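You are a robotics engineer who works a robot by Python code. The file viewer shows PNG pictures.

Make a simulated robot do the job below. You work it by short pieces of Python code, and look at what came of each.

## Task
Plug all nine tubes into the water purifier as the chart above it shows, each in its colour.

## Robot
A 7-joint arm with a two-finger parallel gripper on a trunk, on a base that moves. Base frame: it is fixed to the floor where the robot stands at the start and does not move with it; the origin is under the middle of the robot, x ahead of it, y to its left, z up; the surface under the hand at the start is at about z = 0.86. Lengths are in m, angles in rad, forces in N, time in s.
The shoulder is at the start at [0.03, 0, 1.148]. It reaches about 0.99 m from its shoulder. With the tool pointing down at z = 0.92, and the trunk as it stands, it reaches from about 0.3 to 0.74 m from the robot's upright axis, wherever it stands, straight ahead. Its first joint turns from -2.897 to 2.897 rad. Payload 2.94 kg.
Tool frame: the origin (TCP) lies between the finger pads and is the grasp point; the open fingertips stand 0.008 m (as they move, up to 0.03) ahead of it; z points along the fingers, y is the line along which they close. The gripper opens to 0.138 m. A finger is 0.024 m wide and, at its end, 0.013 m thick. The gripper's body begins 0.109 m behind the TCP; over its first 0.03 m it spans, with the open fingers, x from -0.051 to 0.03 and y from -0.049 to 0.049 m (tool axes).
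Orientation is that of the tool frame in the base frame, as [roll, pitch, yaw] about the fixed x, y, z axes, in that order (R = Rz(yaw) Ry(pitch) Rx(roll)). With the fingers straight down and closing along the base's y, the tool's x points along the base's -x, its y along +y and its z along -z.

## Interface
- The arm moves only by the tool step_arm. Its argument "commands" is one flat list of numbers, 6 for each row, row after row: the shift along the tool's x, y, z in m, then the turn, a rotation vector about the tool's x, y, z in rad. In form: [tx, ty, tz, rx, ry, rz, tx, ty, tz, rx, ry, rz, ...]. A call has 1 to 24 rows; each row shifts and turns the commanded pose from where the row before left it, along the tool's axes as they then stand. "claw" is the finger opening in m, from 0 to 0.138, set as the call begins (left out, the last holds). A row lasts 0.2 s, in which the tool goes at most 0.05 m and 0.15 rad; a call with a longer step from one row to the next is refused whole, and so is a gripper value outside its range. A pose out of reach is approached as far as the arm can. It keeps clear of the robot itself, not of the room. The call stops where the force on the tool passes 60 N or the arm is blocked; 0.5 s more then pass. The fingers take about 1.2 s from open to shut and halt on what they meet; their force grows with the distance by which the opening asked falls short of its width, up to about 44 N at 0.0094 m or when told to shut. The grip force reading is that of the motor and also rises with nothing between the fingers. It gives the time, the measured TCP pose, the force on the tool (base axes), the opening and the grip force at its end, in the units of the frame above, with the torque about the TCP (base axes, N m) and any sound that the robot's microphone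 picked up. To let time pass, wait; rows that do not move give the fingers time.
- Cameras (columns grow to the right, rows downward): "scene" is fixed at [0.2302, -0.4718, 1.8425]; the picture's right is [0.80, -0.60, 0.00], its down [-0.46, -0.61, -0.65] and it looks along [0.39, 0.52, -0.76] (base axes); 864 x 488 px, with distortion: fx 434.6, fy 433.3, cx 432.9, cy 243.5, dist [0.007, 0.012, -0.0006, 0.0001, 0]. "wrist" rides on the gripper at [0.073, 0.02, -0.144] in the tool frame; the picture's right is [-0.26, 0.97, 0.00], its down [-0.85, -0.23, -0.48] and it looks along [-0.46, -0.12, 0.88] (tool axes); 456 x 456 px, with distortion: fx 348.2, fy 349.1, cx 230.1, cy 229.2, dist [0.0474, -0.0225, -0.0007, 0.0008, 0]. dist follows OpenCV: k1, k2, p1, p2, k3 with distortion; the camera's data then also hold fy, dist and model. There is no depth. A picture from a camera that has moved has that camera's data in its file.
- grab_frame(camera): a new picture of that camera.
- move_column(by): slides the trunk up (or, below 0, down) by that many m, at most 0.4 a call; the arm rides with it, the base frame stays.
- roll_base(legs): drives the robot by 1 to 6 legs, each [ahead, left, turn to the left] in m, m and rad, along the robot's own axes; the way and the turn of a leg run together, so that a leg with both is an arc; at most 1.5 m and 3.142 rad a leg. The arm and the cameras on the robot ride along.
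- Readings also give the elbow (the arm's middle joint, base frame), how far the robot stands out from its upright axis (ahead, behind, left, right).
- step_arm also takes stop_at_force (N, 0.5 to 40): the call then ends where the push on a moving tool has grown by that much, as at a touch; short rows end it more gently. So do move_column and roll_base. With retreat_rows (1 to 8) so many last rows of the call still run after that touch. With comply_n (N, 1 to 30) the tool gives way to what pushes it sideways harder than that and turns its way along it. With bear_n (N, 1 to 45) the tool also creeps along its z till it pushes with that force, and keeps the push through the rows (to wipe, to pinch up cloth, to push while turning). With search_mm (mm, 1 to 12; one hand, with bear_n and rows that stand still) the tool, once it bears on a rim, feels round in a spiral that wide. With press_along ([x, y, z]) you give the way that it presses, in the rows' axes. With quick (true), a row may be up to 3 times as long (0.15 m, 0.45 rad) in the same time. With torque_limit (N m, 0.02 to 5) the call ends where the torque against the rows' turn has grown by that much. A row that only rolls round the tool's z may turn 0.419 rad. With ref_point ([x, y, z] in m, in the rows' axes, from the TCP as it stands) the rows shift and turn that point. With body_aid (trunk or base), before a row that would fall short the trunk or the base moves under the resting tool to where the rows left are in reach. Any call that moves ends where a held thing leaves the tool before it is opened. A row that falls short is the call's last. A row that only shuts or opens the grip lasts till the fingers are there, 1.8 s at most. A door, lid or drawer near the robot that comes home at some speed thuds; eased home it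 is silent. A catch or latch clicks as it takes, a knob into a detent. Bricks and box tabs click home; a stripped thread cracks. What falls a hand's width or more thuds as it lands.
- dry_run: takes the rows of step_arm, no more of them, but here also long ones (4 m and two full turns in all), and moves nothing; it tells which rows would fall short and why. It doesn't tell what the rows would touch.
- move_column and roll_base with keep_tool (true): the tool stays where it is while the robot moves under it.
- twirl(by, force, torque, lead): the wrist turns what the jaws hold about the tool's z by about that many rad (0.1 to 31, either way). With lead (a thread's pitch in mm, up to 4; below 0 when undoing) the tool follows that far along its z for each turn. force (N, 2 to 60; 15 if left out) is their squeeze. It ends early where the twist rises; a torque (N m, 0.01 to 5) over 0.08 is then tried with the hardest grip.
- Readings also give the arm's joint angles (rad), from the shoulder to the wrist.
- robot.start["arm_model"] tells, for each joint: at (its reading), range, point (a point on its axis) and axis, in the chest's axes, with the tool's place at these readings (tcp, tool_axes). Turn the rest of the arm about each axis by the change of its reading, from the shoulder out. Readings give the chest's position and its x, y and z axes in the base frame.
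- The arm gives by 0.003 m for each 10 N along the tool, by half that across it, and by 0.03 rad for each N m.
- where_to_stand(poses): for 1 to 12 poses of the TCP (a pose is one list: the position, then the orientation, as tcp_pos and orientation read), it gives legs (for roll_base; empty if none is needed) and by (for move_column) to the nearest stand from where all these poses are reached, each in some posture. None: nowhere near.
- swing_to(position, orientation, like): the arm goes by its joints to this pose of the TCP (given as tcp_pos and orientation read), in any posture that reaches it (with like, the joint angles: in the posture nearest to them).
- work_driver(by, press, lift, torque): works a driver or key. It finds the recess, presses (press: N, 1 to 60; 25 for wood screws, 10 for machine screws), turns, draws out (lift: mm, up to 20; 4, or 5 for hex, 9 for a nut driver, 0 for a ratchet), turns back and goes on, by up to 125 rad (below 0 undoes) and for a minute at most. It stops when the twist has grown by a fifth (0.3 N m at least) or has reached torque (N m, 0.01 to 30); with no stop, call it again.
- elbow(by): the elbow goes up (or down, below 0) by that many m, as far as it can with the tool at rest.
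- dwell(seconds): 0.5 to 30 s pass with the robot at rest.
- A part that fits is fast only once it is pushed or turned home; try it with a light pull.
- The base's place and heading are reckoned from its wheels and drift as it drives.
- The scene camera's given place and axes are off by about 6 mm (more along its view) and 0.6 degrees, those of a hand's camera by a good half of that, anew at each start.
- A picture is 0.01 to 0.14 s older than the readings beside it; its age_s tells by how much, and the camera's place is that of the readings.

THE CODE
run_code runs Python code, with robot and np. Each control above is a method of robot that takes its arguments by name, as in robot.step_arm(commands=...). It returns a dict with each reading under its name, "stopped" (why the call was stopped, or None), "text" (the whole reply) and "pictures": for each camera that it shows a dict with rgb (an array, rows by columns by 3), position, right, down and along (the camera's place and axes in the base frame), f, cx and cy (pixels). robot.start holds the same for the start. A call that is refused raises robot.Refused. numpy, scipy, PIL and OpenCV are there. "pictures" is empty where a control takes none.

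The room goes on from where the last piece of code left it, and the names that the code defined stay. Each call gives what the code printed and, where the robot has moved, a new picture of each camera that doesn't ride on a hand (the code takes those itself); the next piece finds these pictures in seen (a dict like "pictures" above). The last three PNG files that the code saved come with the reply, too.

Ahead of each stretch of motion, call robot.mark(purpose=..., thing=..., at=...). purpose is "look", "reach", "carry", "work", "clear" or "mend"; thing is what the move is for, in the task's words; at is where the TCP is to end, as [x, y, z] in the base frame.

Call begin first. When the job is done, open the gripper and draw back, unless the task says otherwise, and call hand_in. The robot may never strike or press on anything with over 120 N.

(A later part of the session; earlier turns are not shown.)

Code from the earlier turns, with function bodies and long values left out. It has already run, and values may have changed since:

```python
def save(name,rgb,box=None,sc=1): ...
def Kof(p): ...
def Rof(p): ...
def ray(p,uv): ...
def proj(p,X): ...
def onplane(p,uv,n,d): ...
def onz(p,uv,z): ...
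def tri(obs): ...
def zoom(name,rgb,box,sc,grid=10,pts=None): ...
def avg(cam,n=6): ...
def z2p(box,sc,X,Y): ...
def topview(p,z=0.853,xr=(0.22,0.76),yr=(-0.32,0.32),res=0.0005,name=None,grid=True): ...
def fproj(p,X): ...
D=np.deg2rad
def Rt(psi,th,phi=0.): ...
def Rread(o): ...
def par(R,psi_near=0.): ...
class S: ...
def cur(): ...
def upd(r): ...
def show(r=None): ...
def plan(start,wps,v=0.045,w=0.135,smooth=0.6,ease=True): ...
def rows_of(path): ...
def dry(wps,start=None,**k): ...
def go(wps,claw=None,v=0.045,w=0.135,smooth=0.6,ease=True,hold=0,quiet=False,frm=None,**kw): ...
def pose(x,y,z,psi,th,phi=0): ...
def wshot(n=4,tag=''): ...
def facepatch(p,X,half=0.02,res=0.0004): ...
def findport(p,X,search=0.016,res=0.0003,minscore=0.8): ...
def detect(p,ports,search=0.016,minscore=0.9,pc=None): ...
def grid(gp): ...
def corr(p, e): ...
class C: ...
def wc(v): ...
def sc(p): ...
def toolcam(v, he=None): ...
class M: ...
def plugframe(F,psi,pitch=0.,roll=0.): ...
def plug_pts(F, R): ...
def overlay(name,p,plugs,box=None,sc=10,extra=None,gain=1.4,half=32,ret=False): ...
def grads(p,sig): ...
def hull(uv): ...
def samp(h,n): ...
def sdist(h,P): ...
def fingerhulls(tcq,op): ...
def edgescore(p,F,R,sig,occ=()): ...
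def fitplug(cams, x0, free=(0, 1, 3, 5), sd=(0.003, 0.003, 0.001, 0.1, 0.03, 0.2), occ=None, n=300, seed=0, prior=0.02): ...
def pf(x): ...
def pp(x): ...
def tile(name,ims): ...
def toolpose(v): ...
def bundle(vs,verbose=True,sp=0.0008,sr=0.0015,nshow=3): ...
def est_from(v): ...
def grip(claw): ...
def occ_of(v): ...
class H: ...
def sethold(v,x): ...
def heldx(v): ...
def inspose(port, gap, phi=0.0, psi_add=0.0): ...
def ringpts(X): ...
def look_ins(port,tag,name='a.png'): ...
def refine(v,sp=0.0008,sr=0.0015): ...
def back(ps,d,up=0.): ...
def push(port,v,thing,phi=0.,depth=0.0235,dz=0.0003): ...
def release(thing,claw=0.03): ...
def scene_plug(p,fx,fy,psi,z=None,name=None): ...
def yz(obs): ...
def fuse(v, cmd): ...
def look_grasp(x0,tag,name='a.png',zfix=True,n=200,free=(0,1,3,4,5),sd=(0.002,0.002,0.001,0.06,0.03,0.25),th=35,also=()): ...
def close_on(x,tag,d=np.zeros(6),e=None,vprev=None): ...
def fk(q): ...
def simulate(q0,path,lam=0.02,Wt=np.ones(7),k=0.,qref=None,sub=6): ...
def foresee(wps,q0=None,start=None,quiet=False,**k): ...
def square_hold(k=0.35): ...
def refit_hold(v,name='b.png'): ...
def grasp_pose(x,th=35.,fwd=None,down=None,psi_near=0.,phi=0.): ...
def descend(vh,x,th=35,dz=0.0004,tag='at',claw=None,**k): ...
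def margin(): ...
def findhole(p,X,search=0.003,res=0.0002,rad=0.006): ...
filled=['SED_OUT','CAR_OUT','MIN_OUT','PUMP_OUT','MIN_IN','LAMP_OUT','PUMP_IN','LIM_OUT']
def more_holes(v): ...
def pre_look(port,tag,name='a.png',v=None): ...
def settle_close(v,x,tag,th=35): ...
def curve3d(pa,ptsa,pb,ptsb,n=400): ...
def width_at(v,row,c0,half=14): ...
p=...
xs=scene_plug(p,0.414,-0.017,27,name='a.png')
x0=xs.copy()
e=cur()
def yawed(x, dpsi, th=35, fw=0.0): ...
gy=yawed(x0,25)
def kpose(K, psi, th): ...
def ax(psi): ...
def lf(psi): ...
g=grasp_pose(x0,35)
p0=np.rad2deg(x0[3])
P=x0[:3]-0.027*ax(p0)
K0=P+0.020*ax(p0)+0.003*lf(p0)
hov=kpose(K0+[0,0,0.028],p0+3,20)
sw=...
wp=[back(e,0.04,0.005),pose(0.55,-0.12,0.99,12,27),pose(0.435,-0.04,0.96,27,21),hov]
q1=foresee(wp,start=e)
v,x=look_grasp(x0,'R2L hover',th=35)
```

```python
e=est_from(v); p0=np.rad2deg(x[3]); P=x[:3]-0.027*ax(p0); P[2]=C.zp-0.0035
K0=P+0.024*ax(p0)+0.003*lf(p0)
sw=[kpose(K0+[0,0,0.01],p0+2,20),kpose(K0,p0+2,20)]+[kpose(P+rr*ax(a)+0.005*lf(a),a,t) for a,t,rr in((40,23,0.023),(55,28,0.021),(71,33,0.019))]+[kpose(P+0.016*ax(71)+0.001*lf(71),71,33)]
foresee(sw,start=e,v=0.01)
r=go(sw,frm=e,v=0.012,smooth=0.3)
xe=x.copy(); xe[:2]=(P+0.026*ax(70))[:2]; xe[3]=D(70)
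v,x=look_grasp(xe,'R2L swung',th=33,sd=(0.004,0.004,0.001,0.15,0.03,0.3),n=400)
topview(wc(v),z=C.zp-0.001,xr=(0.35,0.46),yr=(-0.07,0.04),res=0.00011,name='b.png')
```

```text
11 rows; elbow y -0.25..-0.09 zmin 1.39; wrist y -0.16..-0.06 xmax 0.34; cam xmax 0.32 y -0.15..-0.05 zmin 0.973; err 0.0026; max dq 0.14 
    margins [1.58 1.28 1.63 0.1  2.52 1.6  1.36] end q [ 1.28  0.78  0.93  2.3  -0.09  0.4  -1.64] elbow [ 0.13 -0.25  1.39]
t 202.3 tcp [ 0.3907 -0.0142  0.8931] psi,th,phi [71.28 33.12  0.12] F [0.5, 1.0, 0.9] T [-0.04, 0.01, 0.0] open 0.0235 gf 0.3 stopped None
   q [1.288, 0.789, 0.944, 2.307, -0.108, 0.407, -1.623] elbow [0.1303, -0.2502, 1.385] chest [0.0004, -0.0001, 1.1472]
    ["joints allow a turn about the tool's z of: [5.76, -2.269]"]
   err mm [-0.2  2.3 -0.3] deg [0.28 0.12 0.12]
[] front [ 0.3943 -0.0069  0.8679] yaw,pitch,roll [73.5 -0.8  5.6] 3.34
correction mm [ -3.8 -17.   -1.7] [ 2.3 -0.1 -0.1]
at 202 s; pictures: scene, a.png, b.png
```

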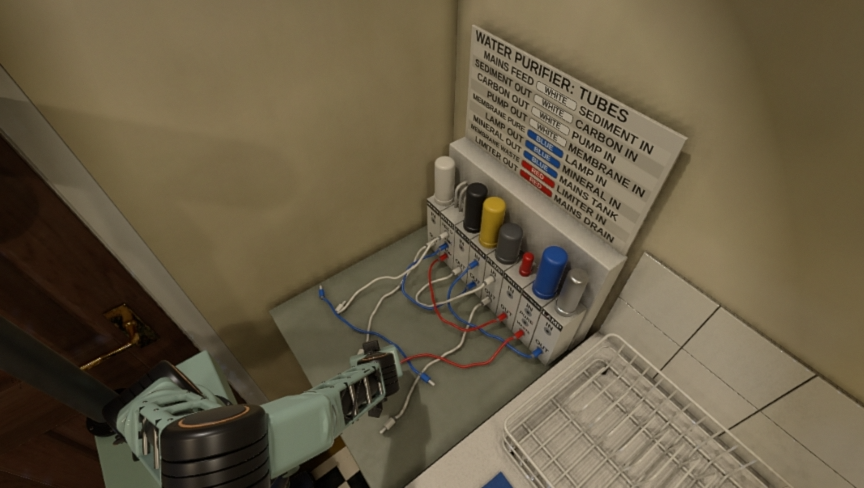

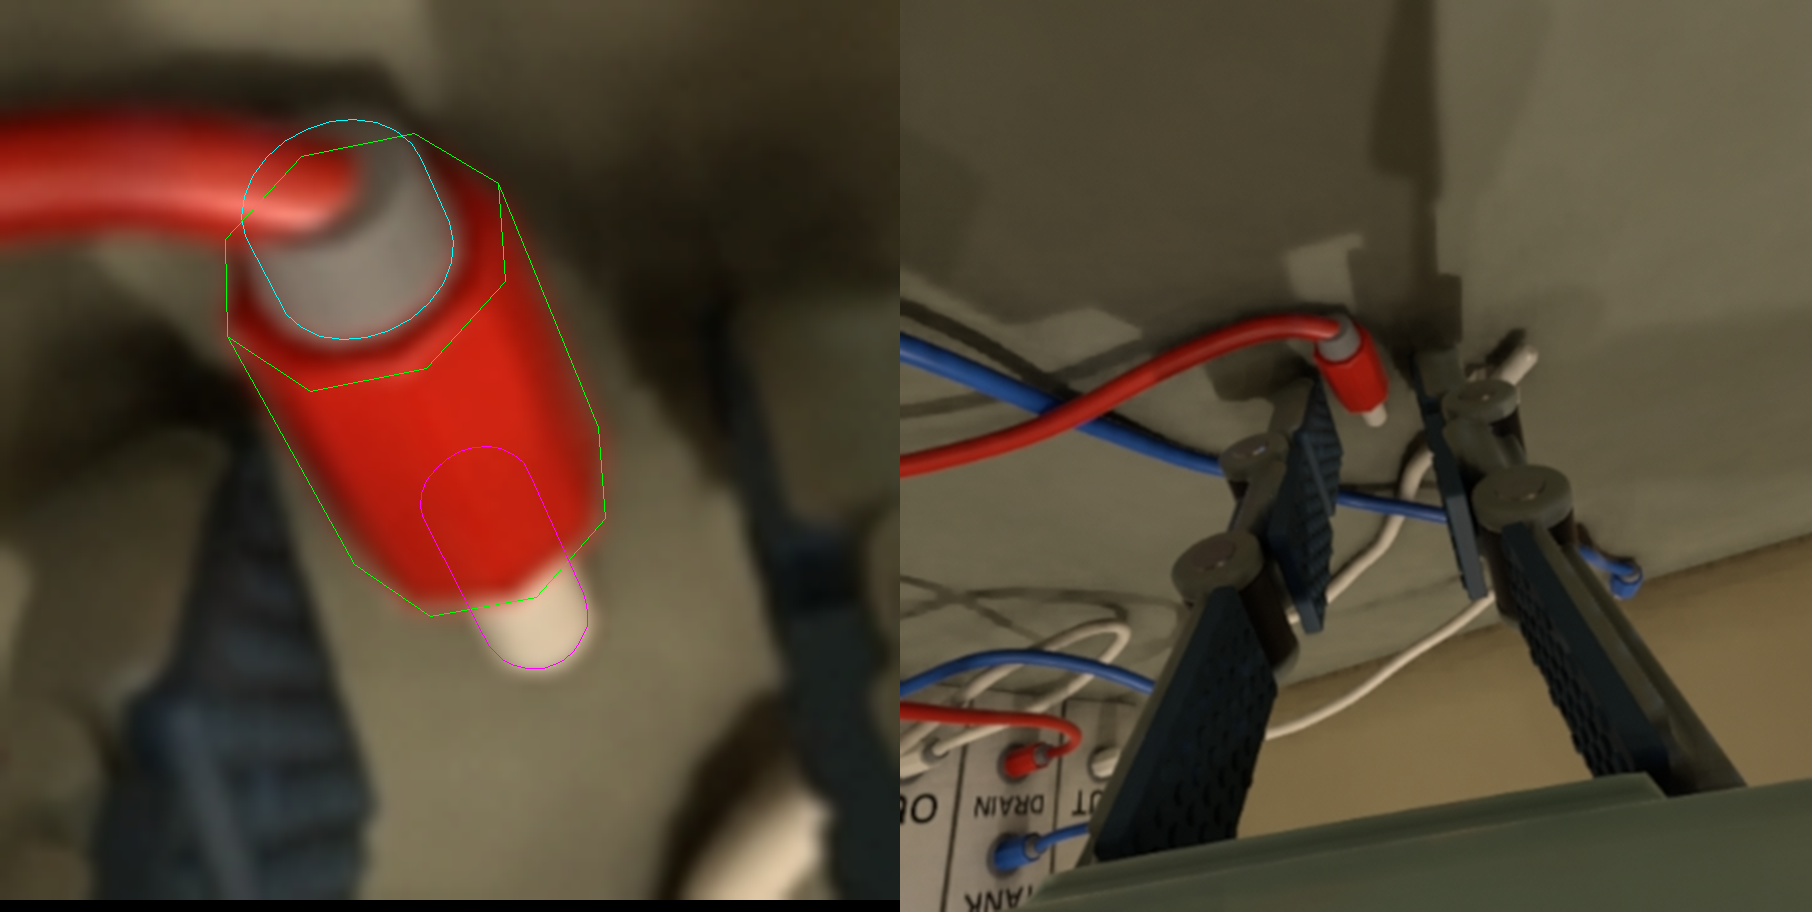

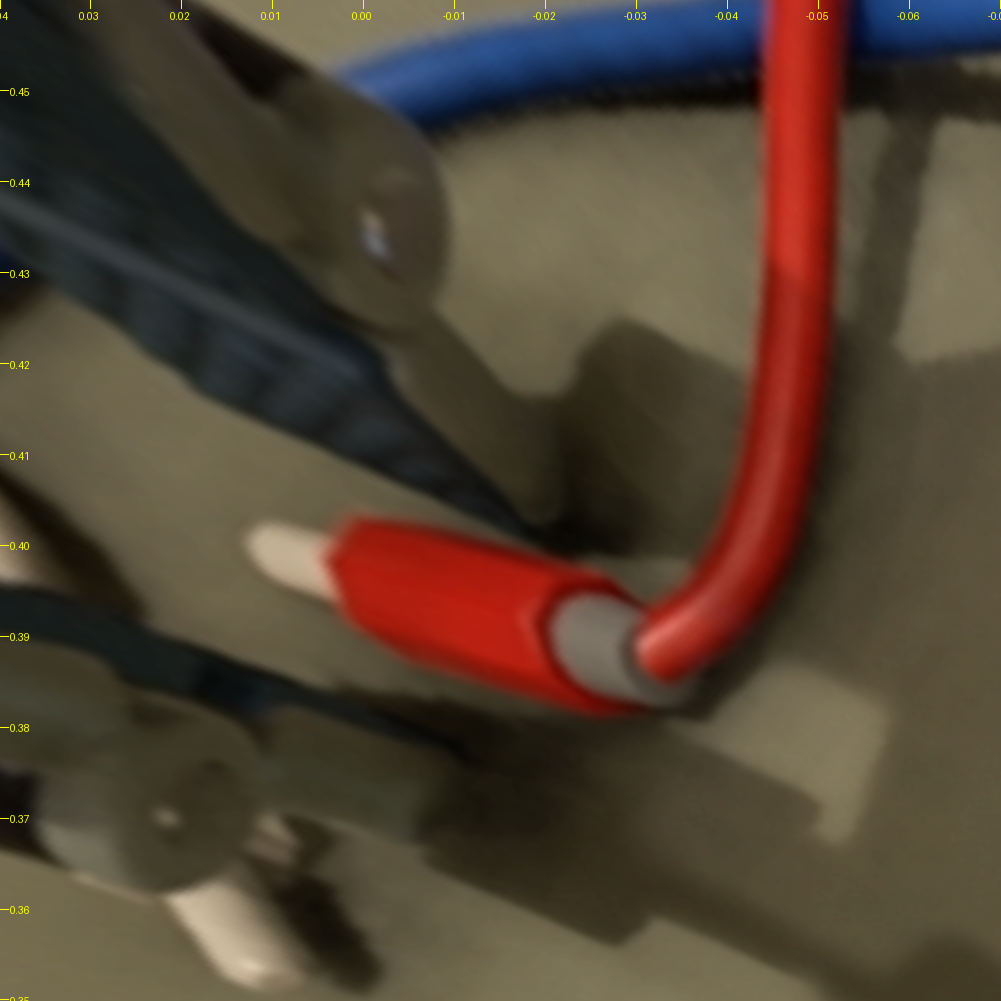

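```python
e=est_from(v); g=grasp_pose(x,33,psi_near=e[3]); g[2]+=0.0005
r=go([g],frm=e,v=0.012,smooth=0)
v,x=look_grasp(x,'R2L at',th=33,zfix=False)
v,x=settle_close(v,x,'R2L held',th=33)
e=est_from(v); tgt=inspose('LIM_IN',0.004); print(np.round(tgt,4))
wp=[e+[0,0,0.028,0,0,0],pose(0.45,-0.035,0.98,55,33),pose(0.56,-0.075,1.025,20,34),tgt+[-0.03,0,0.004,0,0,0],tgt-[0.01,0,0,0,0,0],tgt]
foresee(wp,start=e)
```

```text
t 203.4 tcp [ 0.3861 -0.0321  0.8921] psi,th,phi [73.62 33.12 -0.41] F [-0.4, -0.7, 0.5] T [-0.01, 0.04, -0.01] open 0.0235 gf 0.5 stopped None
   q [1.312, 0.798, 0.929, 2.278, -0.11, 0.461, -1.7] elbow [0.1258, -0.2565, 1.3842] chest [-0.0003, 0.0001, 1.1465]
    ["joints allow a turn about the tool's z of: [5.76, -2.269]"]
   err mm [-0.5  0.7  0.1] deg [ 0.17  0.12 -0.41]
[] front [ 0.3934 -0.0054  0.8679] yaw,pitch,roll [74.  -0.8  1.4] 3.21
correction mm [-0.6  1.2 -0.5] [ 0.5 -0.1  0.4]
along 0.9 mm, adjust False
t 204.1 tcp [ 0.3864 -0.0324  0.8918] psi,th,phi [73.51 33.06 -0.41] F [-0.9, -0.6, -0.3] T [-0.02, -0.01, 0.0] open 0.0146 gf 43.6 stopped None
   q [1.312, 0.798, 0.927, 2.276, -0.11, 0.461, -1.7] elbow [0.1258, -0.2565, 1.3842] chest [-0.0001, 0.0001, 1.1465]
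    ['mean force: [0.12, 0.11, 0.18]', "joints allow a turn about the tool's z of: [5.76, -2.269]"]
front [ 0.3941 -0.0059  0.8679] yaw,pitch,roll [73.3 -1.2  3.7] 3.2
in hand: front [-0.0103  0.0008  0.0352] axis [-0.827 -0.004  0.562] tilt 34.2 side -0.2
body front ahead of pad corner: 3.3 mm
[ 0.6659 -0.1153  1.0131  0.0013  0.5971  0.    ]
13 rows; elbow y -0.26..-0.07 zmin 1.38; wrist y -0.17..-0.12 xmax 0.51; cam xmax 0.51 y -0.17..-0.10 zmin 0.971; err 0.0008; max dq 0.20 
    margins [1.49 1.26 1.49 0.29 2.6  1.5  1.3 ] end q [ 0.39  0.53  0.2   1.76  0.14  0.28 -0.37] elbow [ 0.23 -0.07  1.44]
at 204 s; pictures: scene, a.png, b.png
```

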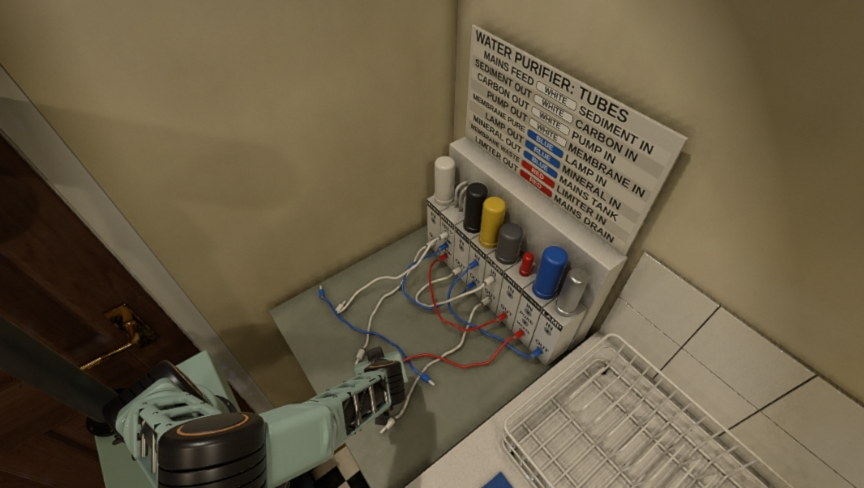

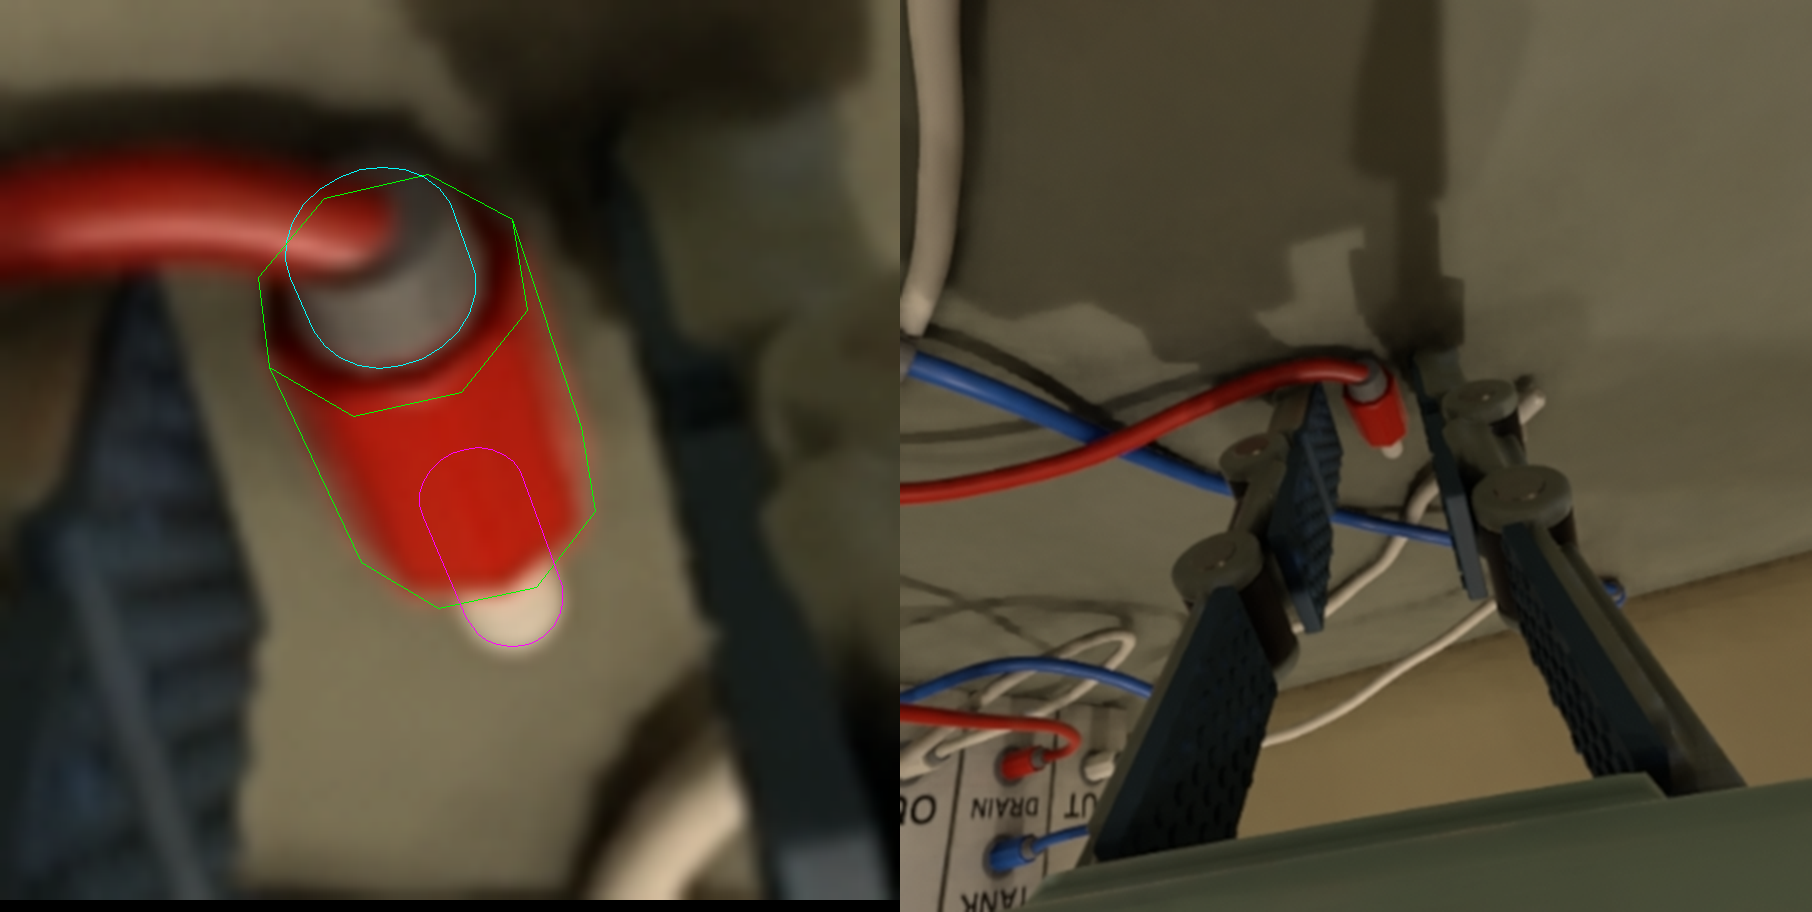

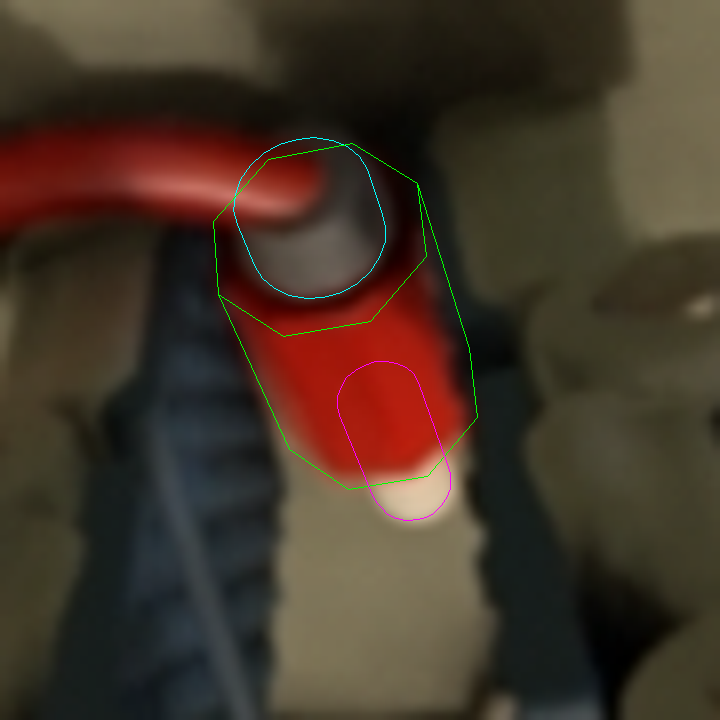

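```python
wp=[e+[0,0,0.028,0,0,0],pose(0.44,-0.06,0.985,52,33),pose(0.55,-0.11,1.035,18,34),tgt+[-0.03,0,0.005,0,0,0],tgt-[0.01,0,0,0,0,0],tgt]
foresee(wp,start=e)
robot.mark(purpose='carry',thing='red tube plug to LIMITER IN',at=[float(x) for x in tgt[:3]])
r=go(wp,frm=e,v=0.04)
v=pre_look('LIM_IN','LIM_IN pre')
```

```text
13 rows; elbow y -0.26..-0.08 zmin 1.38; wrist y -0.18..-0.12 xmax 0.51; cam xmax 0.51 y -0.17..-0.10 zmin 0.971; err 0.0008; max dq 0.26 
    margins [1.42 1.26 1.47 0.29 2.59 1.49 1.3 ] end q [ 0.4   0.54  0.22  1.76  0.1   0.28 -0.34] elbow [ 0.23 -0.08  1.44]
t 207.3 tcp [ 0.6665 -0.1153  1.0117] psi,th,phi [-0.02 34.09 -0.08] F [0.1, 0.6, -1.1] T [0.01, -0.02, 0.0] open 0.0146 gf 43.9 stopped None
   q [0.403, 0.538, 0.222, 1.758, 0.091, 0.278, -0.328] elbow [0.2266, -0.0772, 1.4397] chest [-0.0002, 0.0, 1.1465]
    ["joints allow a turn about the tool's z of: [4.189, -3.665]"]
   err mm [ 0.6  0.  -1.4] deg [-0.09 -0.12 -0.08]
['MEM_IN', 'PURE', 'LAMP_IN'] front [ 0.6946 -0.1147  0.9886] yaw,pitch,roll [-0.  -0.1  4.1] tip-port mm [-3.6 -0.2 -1.2]
at 207 s; pictures: scene, a.png
```

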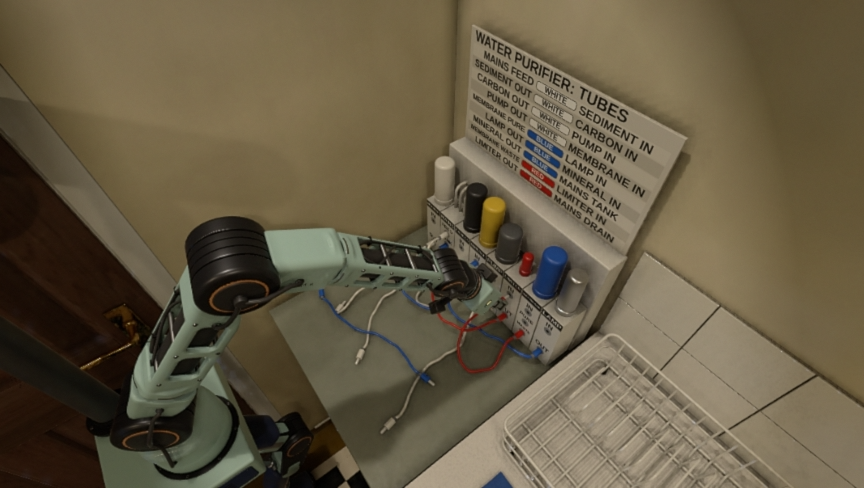

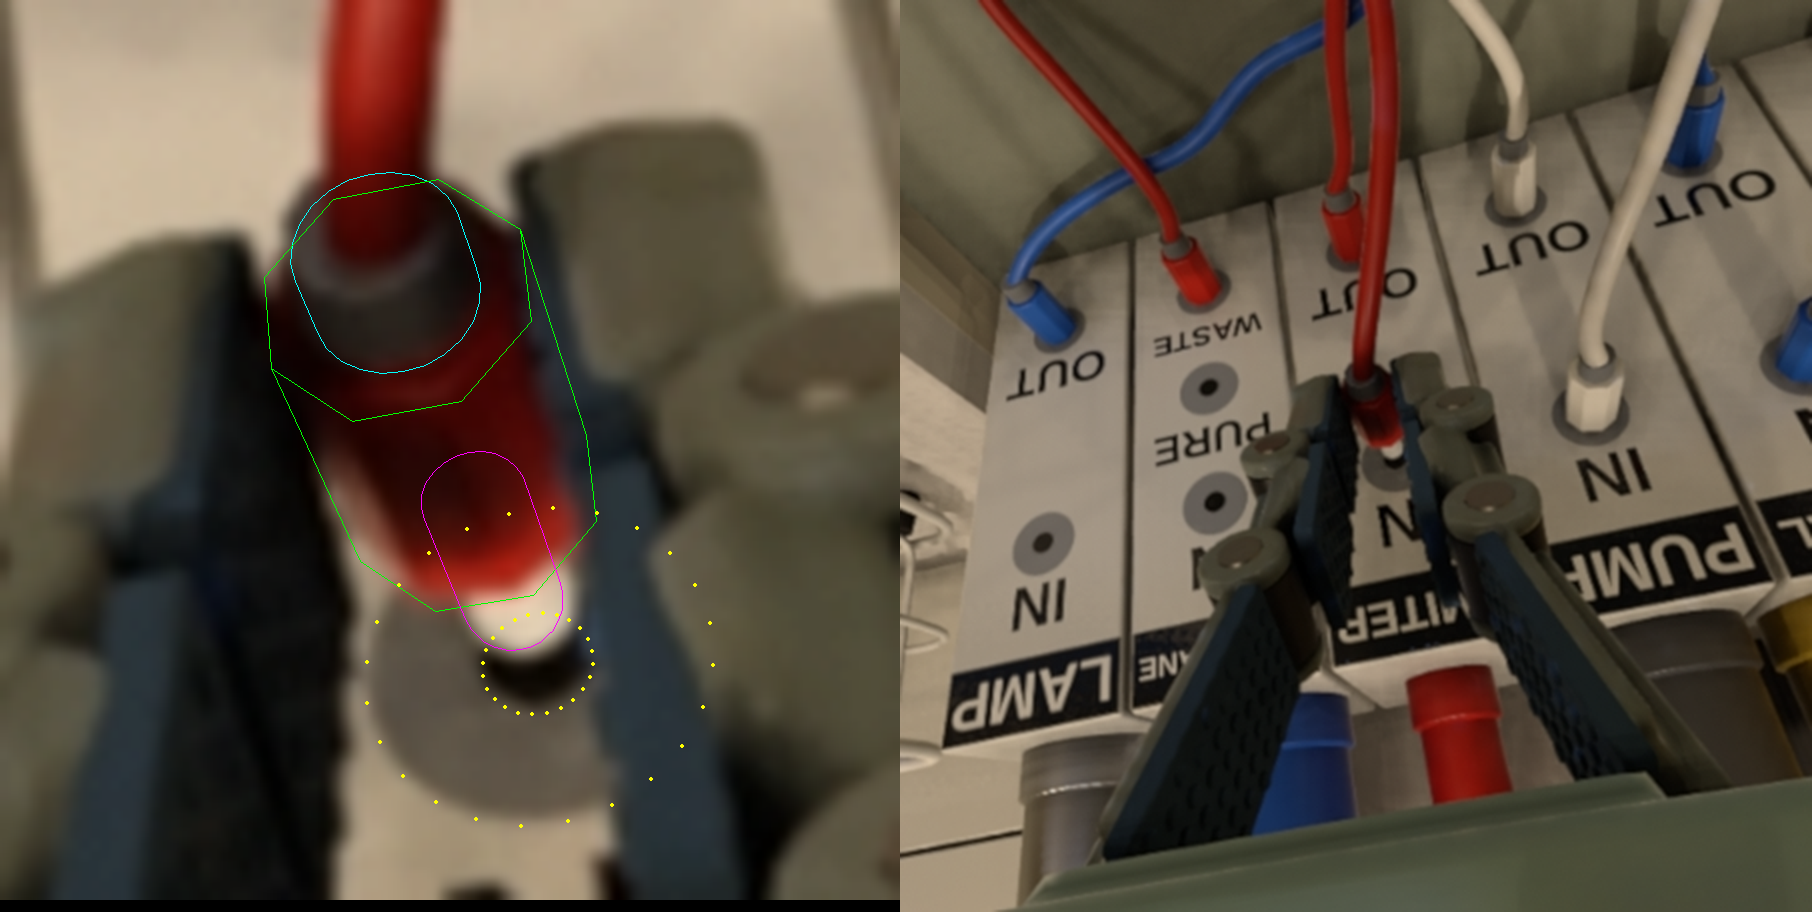

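```python
refit_hold(v); margin()
v=pre_look('LIM_IN','LIM_IN pre',v=v)
ok=push('LIM_IN',v,'red tube plug into LIMITER IN',dz=0.0)
if ok:
    release('red tube plug'); filled.append('LIM_IN')
    p=avg('scene',4); topview(sc(p),z=C.zp,xr=(0.24,0.74),yr=(-0.32,0.32),res=0.0005,name='c.png')
    vv=wshot(tag='LIM_IN done'); save('b.png',vv['rgb'],sc=2)
```

```text
refit front [ 0.6946 -0.1151  0.9883] yaw,pitch,roll [0.1 0.5 2.9] 3.47 was front [ 0.6946 -0.1147  0.9886] yaw,pitch,roll [-0.  -0.1  4.1]
in hand: front [-0.0101  0.0004  0.0355] axis [-0.833  0.001  0.553] tilt 33.6 side 0.0
body front ahead of pad corner: 3.2 mm
['MEM_IN', 'PURE', 'LAMP_IN'] front [ 0.6946 -0.1151  0.9883] yaw,pitch,roll [0.1 0.5 2.9] tip-port mm [-3.6 -0.5 -1.3]
t 209.2 tcp [ 0.6844 -0.1157  1.0145] psi,th,phi [ 0.04 32.54 -0.08] F [-16.4, 1.3, 4.1] T [0.05, 0.27, -0.04] open 0.0146 gf 43.6 stopped None
   q [0.351, 0.588, 0.176, 1.648, 0.072, 0.361, -0.291] elbow [0.2416, -0.0735, 1.4286] chest [-0.0022, 0.0012, 1.1465]
    ["joints allow a turn about the tool's z of: [4.014, -3.665]", 'heard: snap']
   err mm [-9.3 -0.8  0.8] deg [ 0.07 -1.04 -0.08]
snap True tip-port mm [13.8 -0.8 -0. ]
t 209.9 tcp [ 0.6851 -0.1155  1.0142] psi,th,phi [-0.14 33.52 -0.27] F [4.2, -0.7, 0.7] T [-0.09, -0.11, -0.1] open 0.0146 gf 43.8 stopped None
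   q [0.36, 0.572, 0.185, 1.681, 0.075, 0.321, -0.297] elbow [0.2435, -0.0743, 1.4306] chest [0.0007, -0.0016, 1.147]
    ["joints allow a turn about the tool's z of: [4.189, -3.665]"]
   err mm [ 2.1 -0.6  0.5] deg [-0.12 -0.07 -0.27]
after pull: tip-port mm [14.9 -0.8  0.4]
released 0.0295 [-0.1, 0.6, 0.5]
at 211 s; pictures: scene, a.png, c.png, b.png
```

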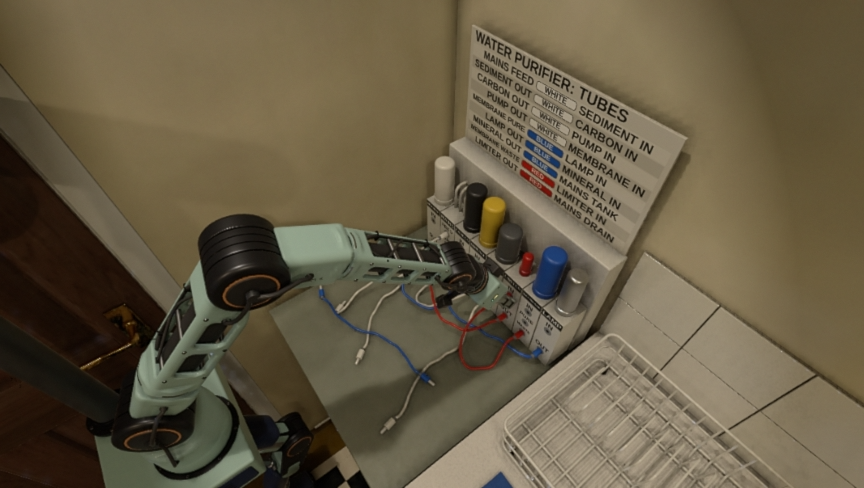

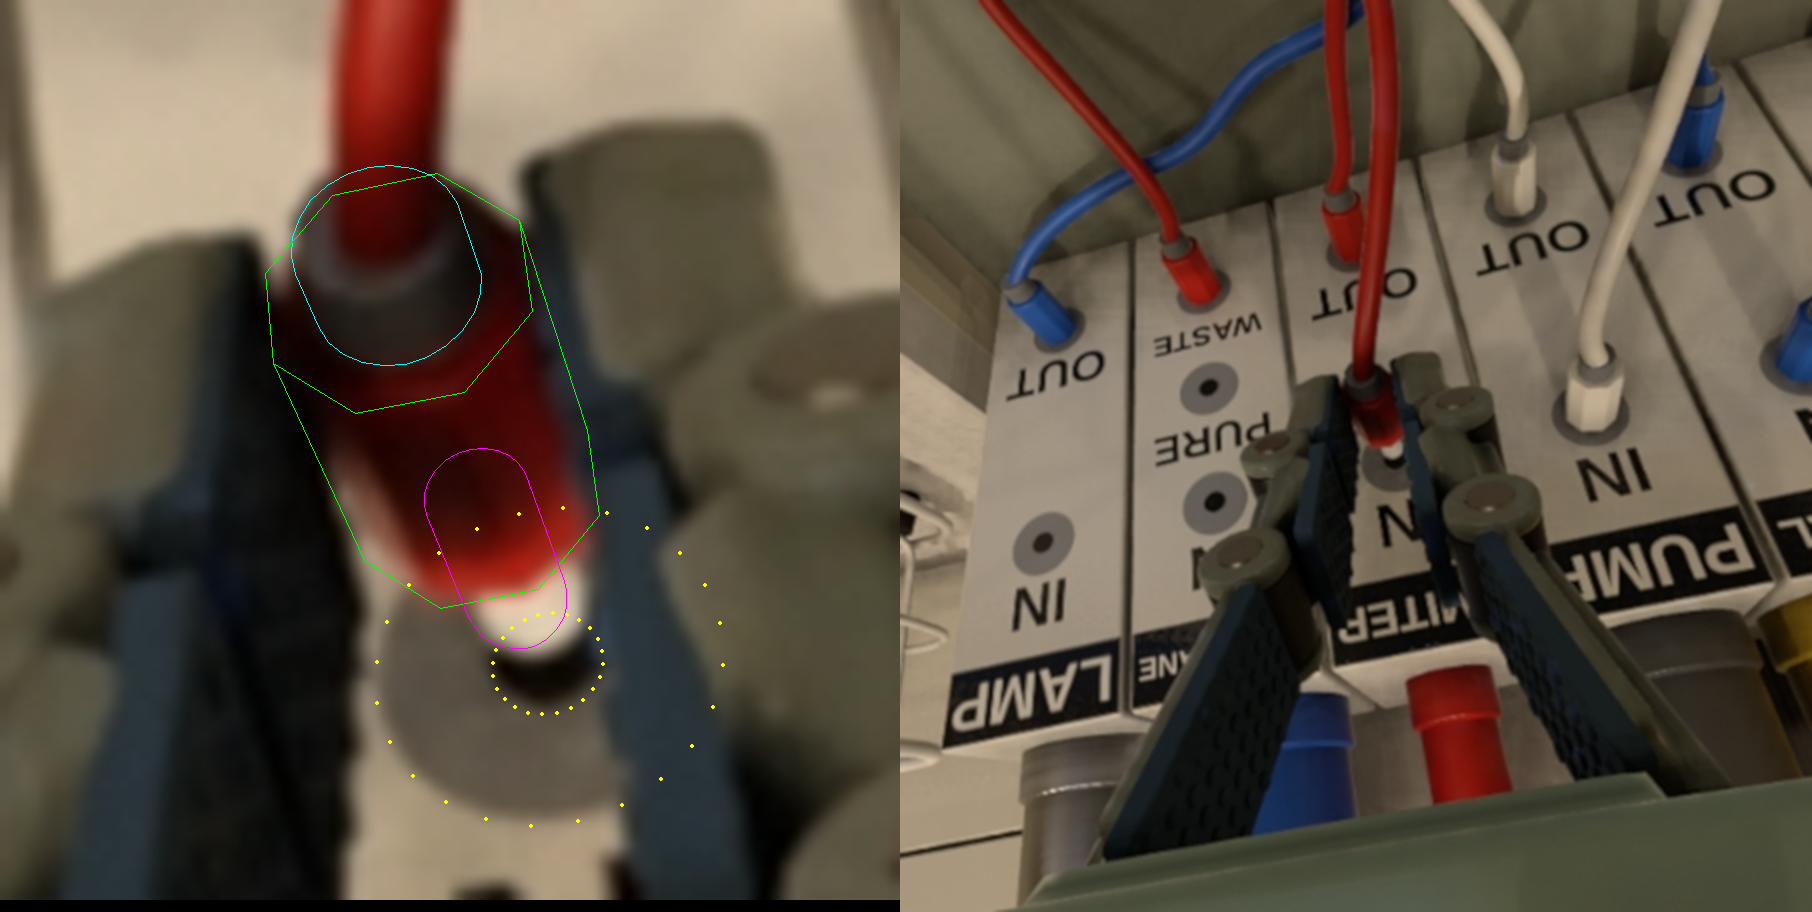

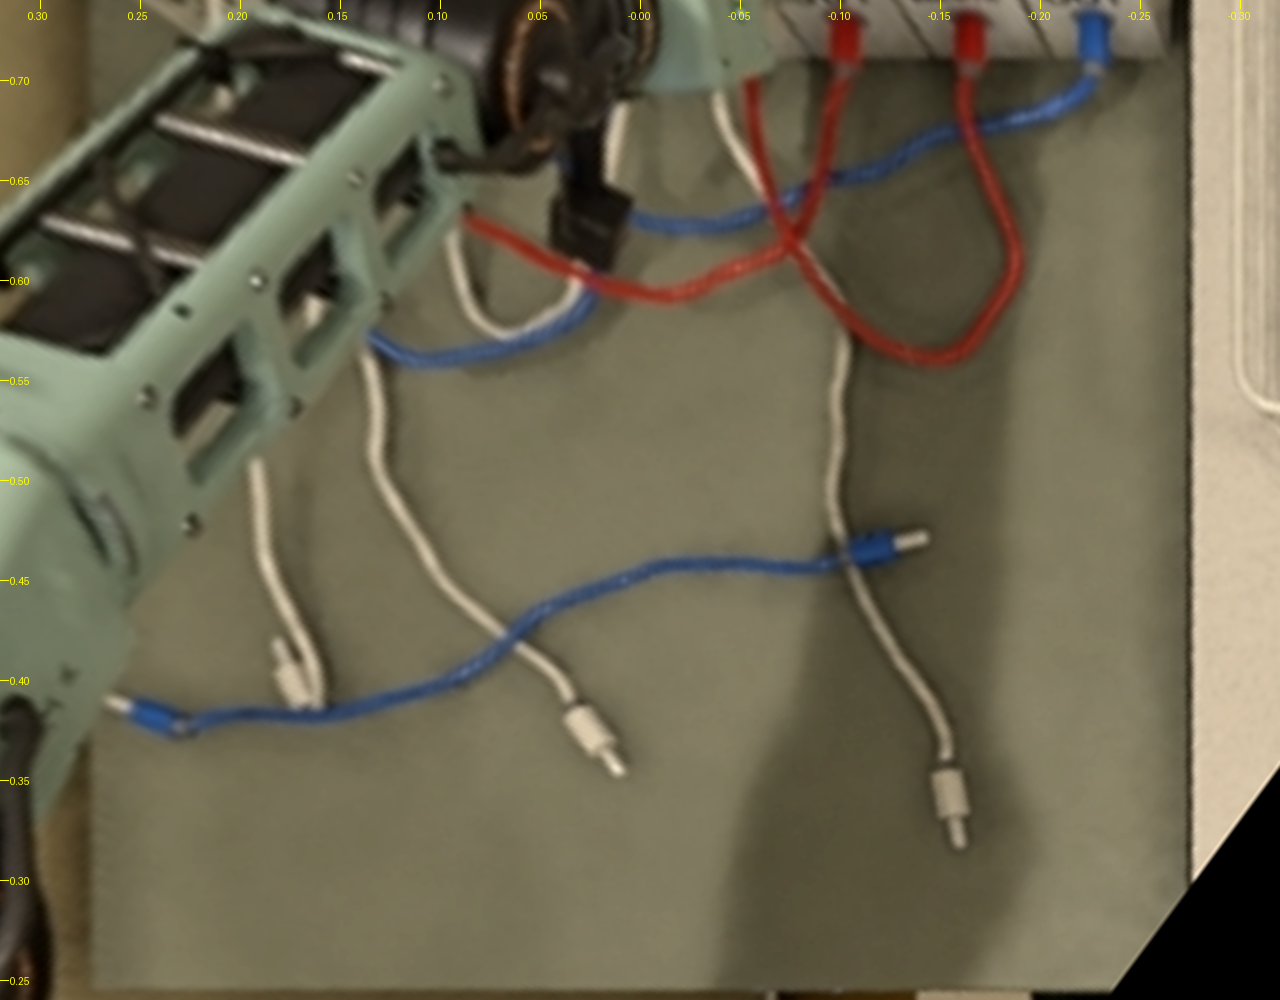

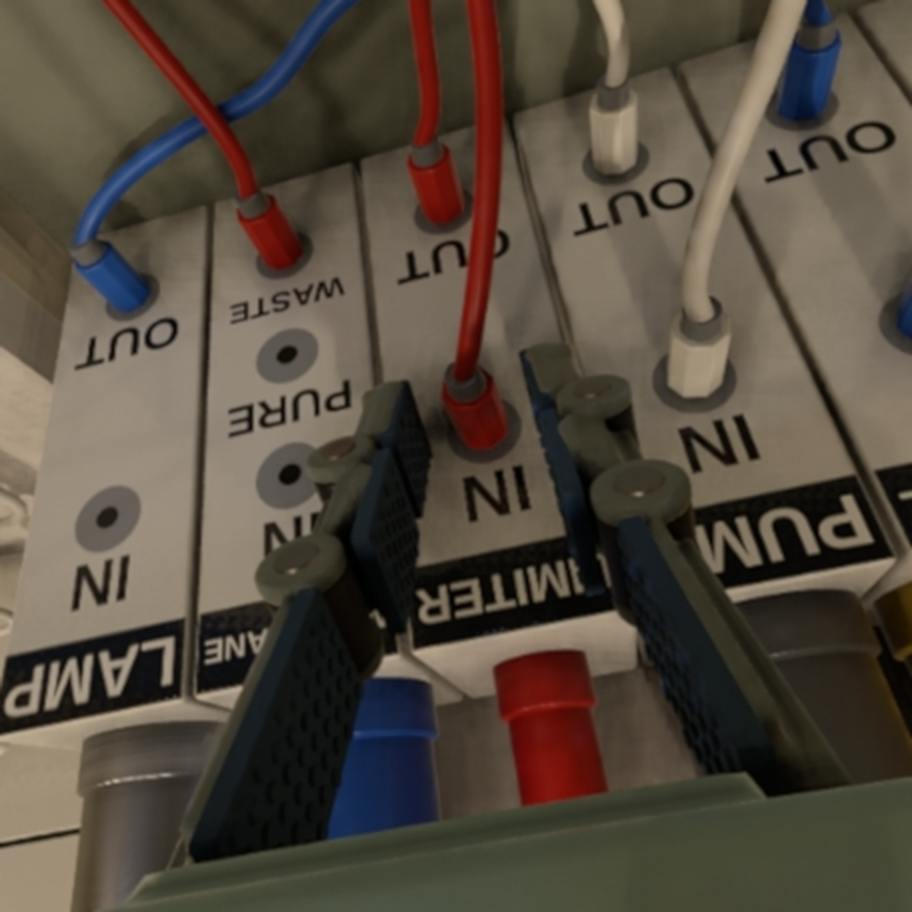

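```python
xs=scene_plug(p,0.467,-0.128,-79,name='a.png'); x0=xs.copy(); x0[0]-=0.002
topview(sc(p),z=C.zp,xr=(0.41,0.52),yr=(-0.17,-0.06),res=0.00011,name='b.png')
e=S.cmd.copy(); print(np.round(e,4),np.round(cur(),4))
p0=np.rad2deg(x0[3]); K0=x0[:3]-0.011*ax(p0)+[0,0,-0.004]
hov=kpose(K0+[0,0,0.026],p0,33)
wp=[back(e,0.04,0.005),pose(0.57,-0.11,1.045,-22,30),pose(0.48,-0.105,0.975,-65,32),hov]
foresee(wp,start=e); r=dry(wp,start=e); print(hov)
```

```text
scene fit front [ 0.4683 -0.128   0.8679] yaw,pitch,roll [-76.9   0.    0. ] 3.62
[ 0.683  -0.1149  1.0137 -0.0004  0.5862  0.    ] [ 0.685  -0.1154  1.0141 -0.0031  0.59   -0.0038]
12 rows; elbow y -0.07..0.16 zmin 1.41; wrist y -0.11..0.03 xmax 0.53; cam xmax 0.53 y -0.09..0.04 zmin 0.998; err 0.0017; max dq 0.27 
    margins [2.07 1.36 1.71 0.4  2.47 1.59 1.38] end q [-0.77  0.7  -0.82  2.14 -0.2   0.4   1.62] elbow [0.23 0.16 1.41]
12 rows; every row is in reach
[ 0.46274657 -0.112861    0.91888962 -1.34270686  0.57595865  0.        ]
at 211 s; pictures: scene, a.png, b.png
```

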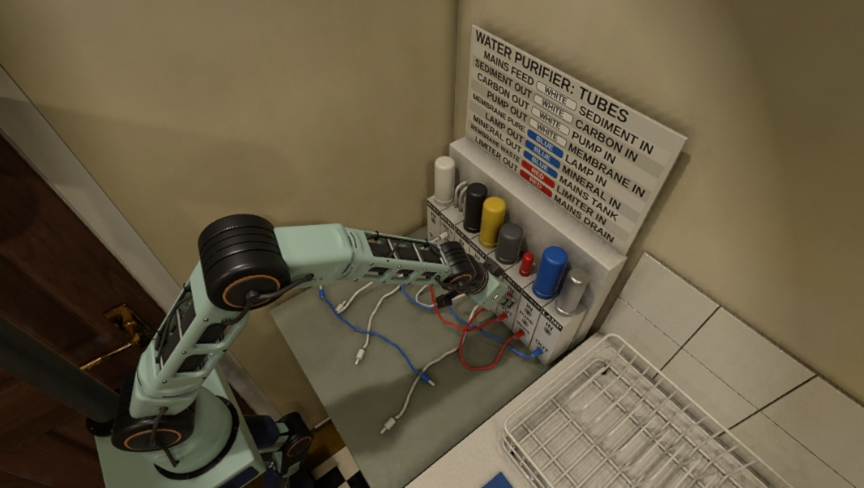

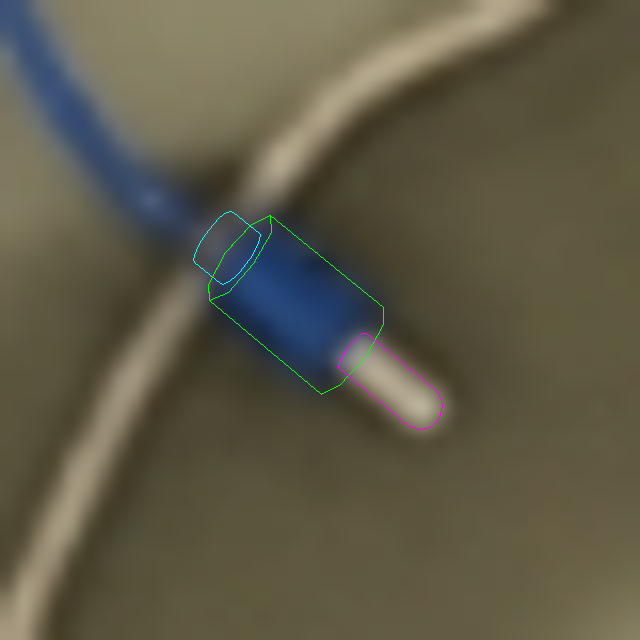

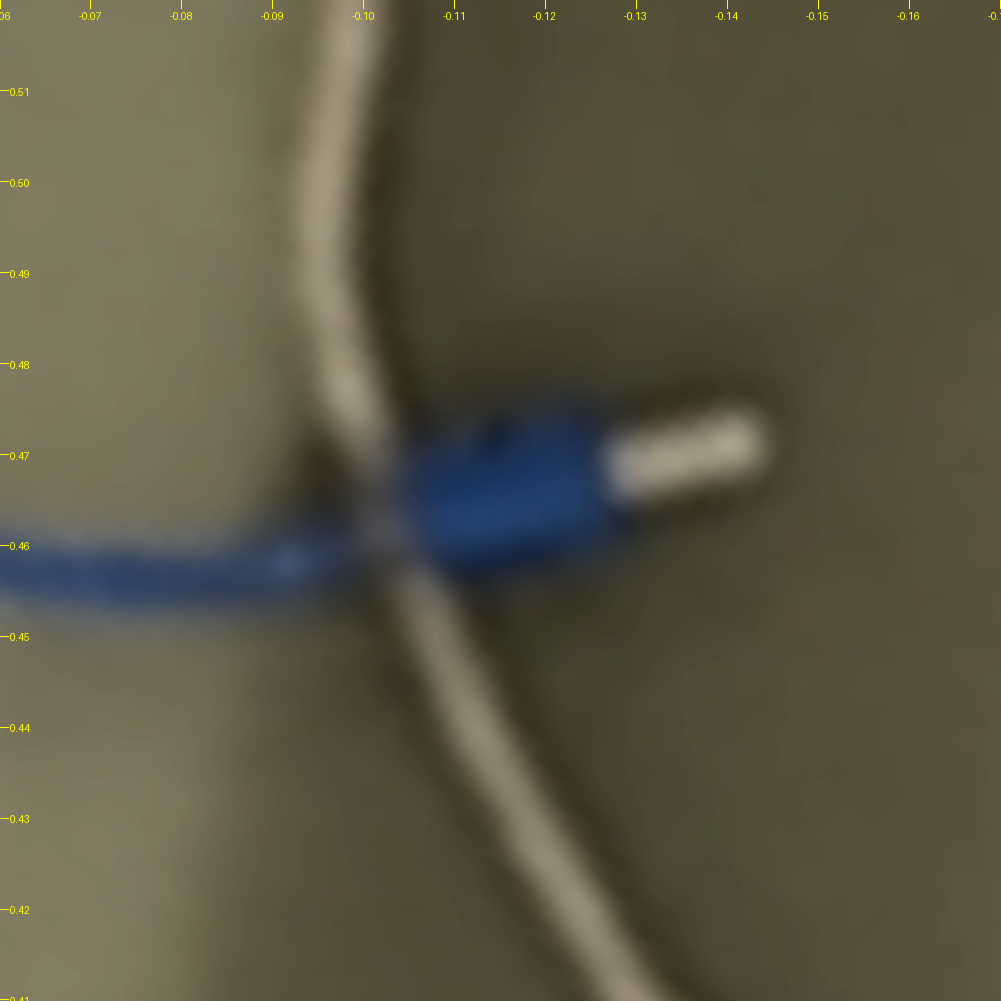

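```python
robot.mark(purpose='reach',thing='blue tube plug',at=[float(x) for x in grasp_pose(x0,33)[:3]])
r=go(wp,frm=e,claw=0.024)
v,x=look_grasp(x0,'B1R hover',th=33,sd=(0.002,0.002,0.001,0.06,0.08,0.25),n=300)
topview(wc(v),z=C.zt+0.003,xr=(0.41,0.52),yr=(-0.17,-0.06),res=0.00011,name='b.png')
```

```text
t 214.1 tcp [ 0.4626 -0.1129  0.9178] psi,th,phi [-76.81  32.77  -0.17] F [0.4, -0.5, -0.9] T [-0.03, 0.0, 0.02] open 0.0236 gf 0.1 stopped None
   q [-0.763, 0.703, -0.822, 2.14, -0.187, 0.405, 1.606] elbow [0.2288, 0.1545, 1.4072] chest [-0.0009, 0.0004, 1.1477]
    ["joints allow a turn about the tool's z of: [2.618, -5.411]"]
   err mm [-0.1 -0.  -1.1] deg [ 0.12 -0.23 -0.17]
[] front [ 0.4677 -0.1285  0.8679] yaw,pitch,roll [-76.8  -1.7  -7.7] 3.24
correction mm [ -1.5  10.9 -26.6] [0.1 0.1 0.2]
at 214 s; pictures: scene, a.png, b.png
```

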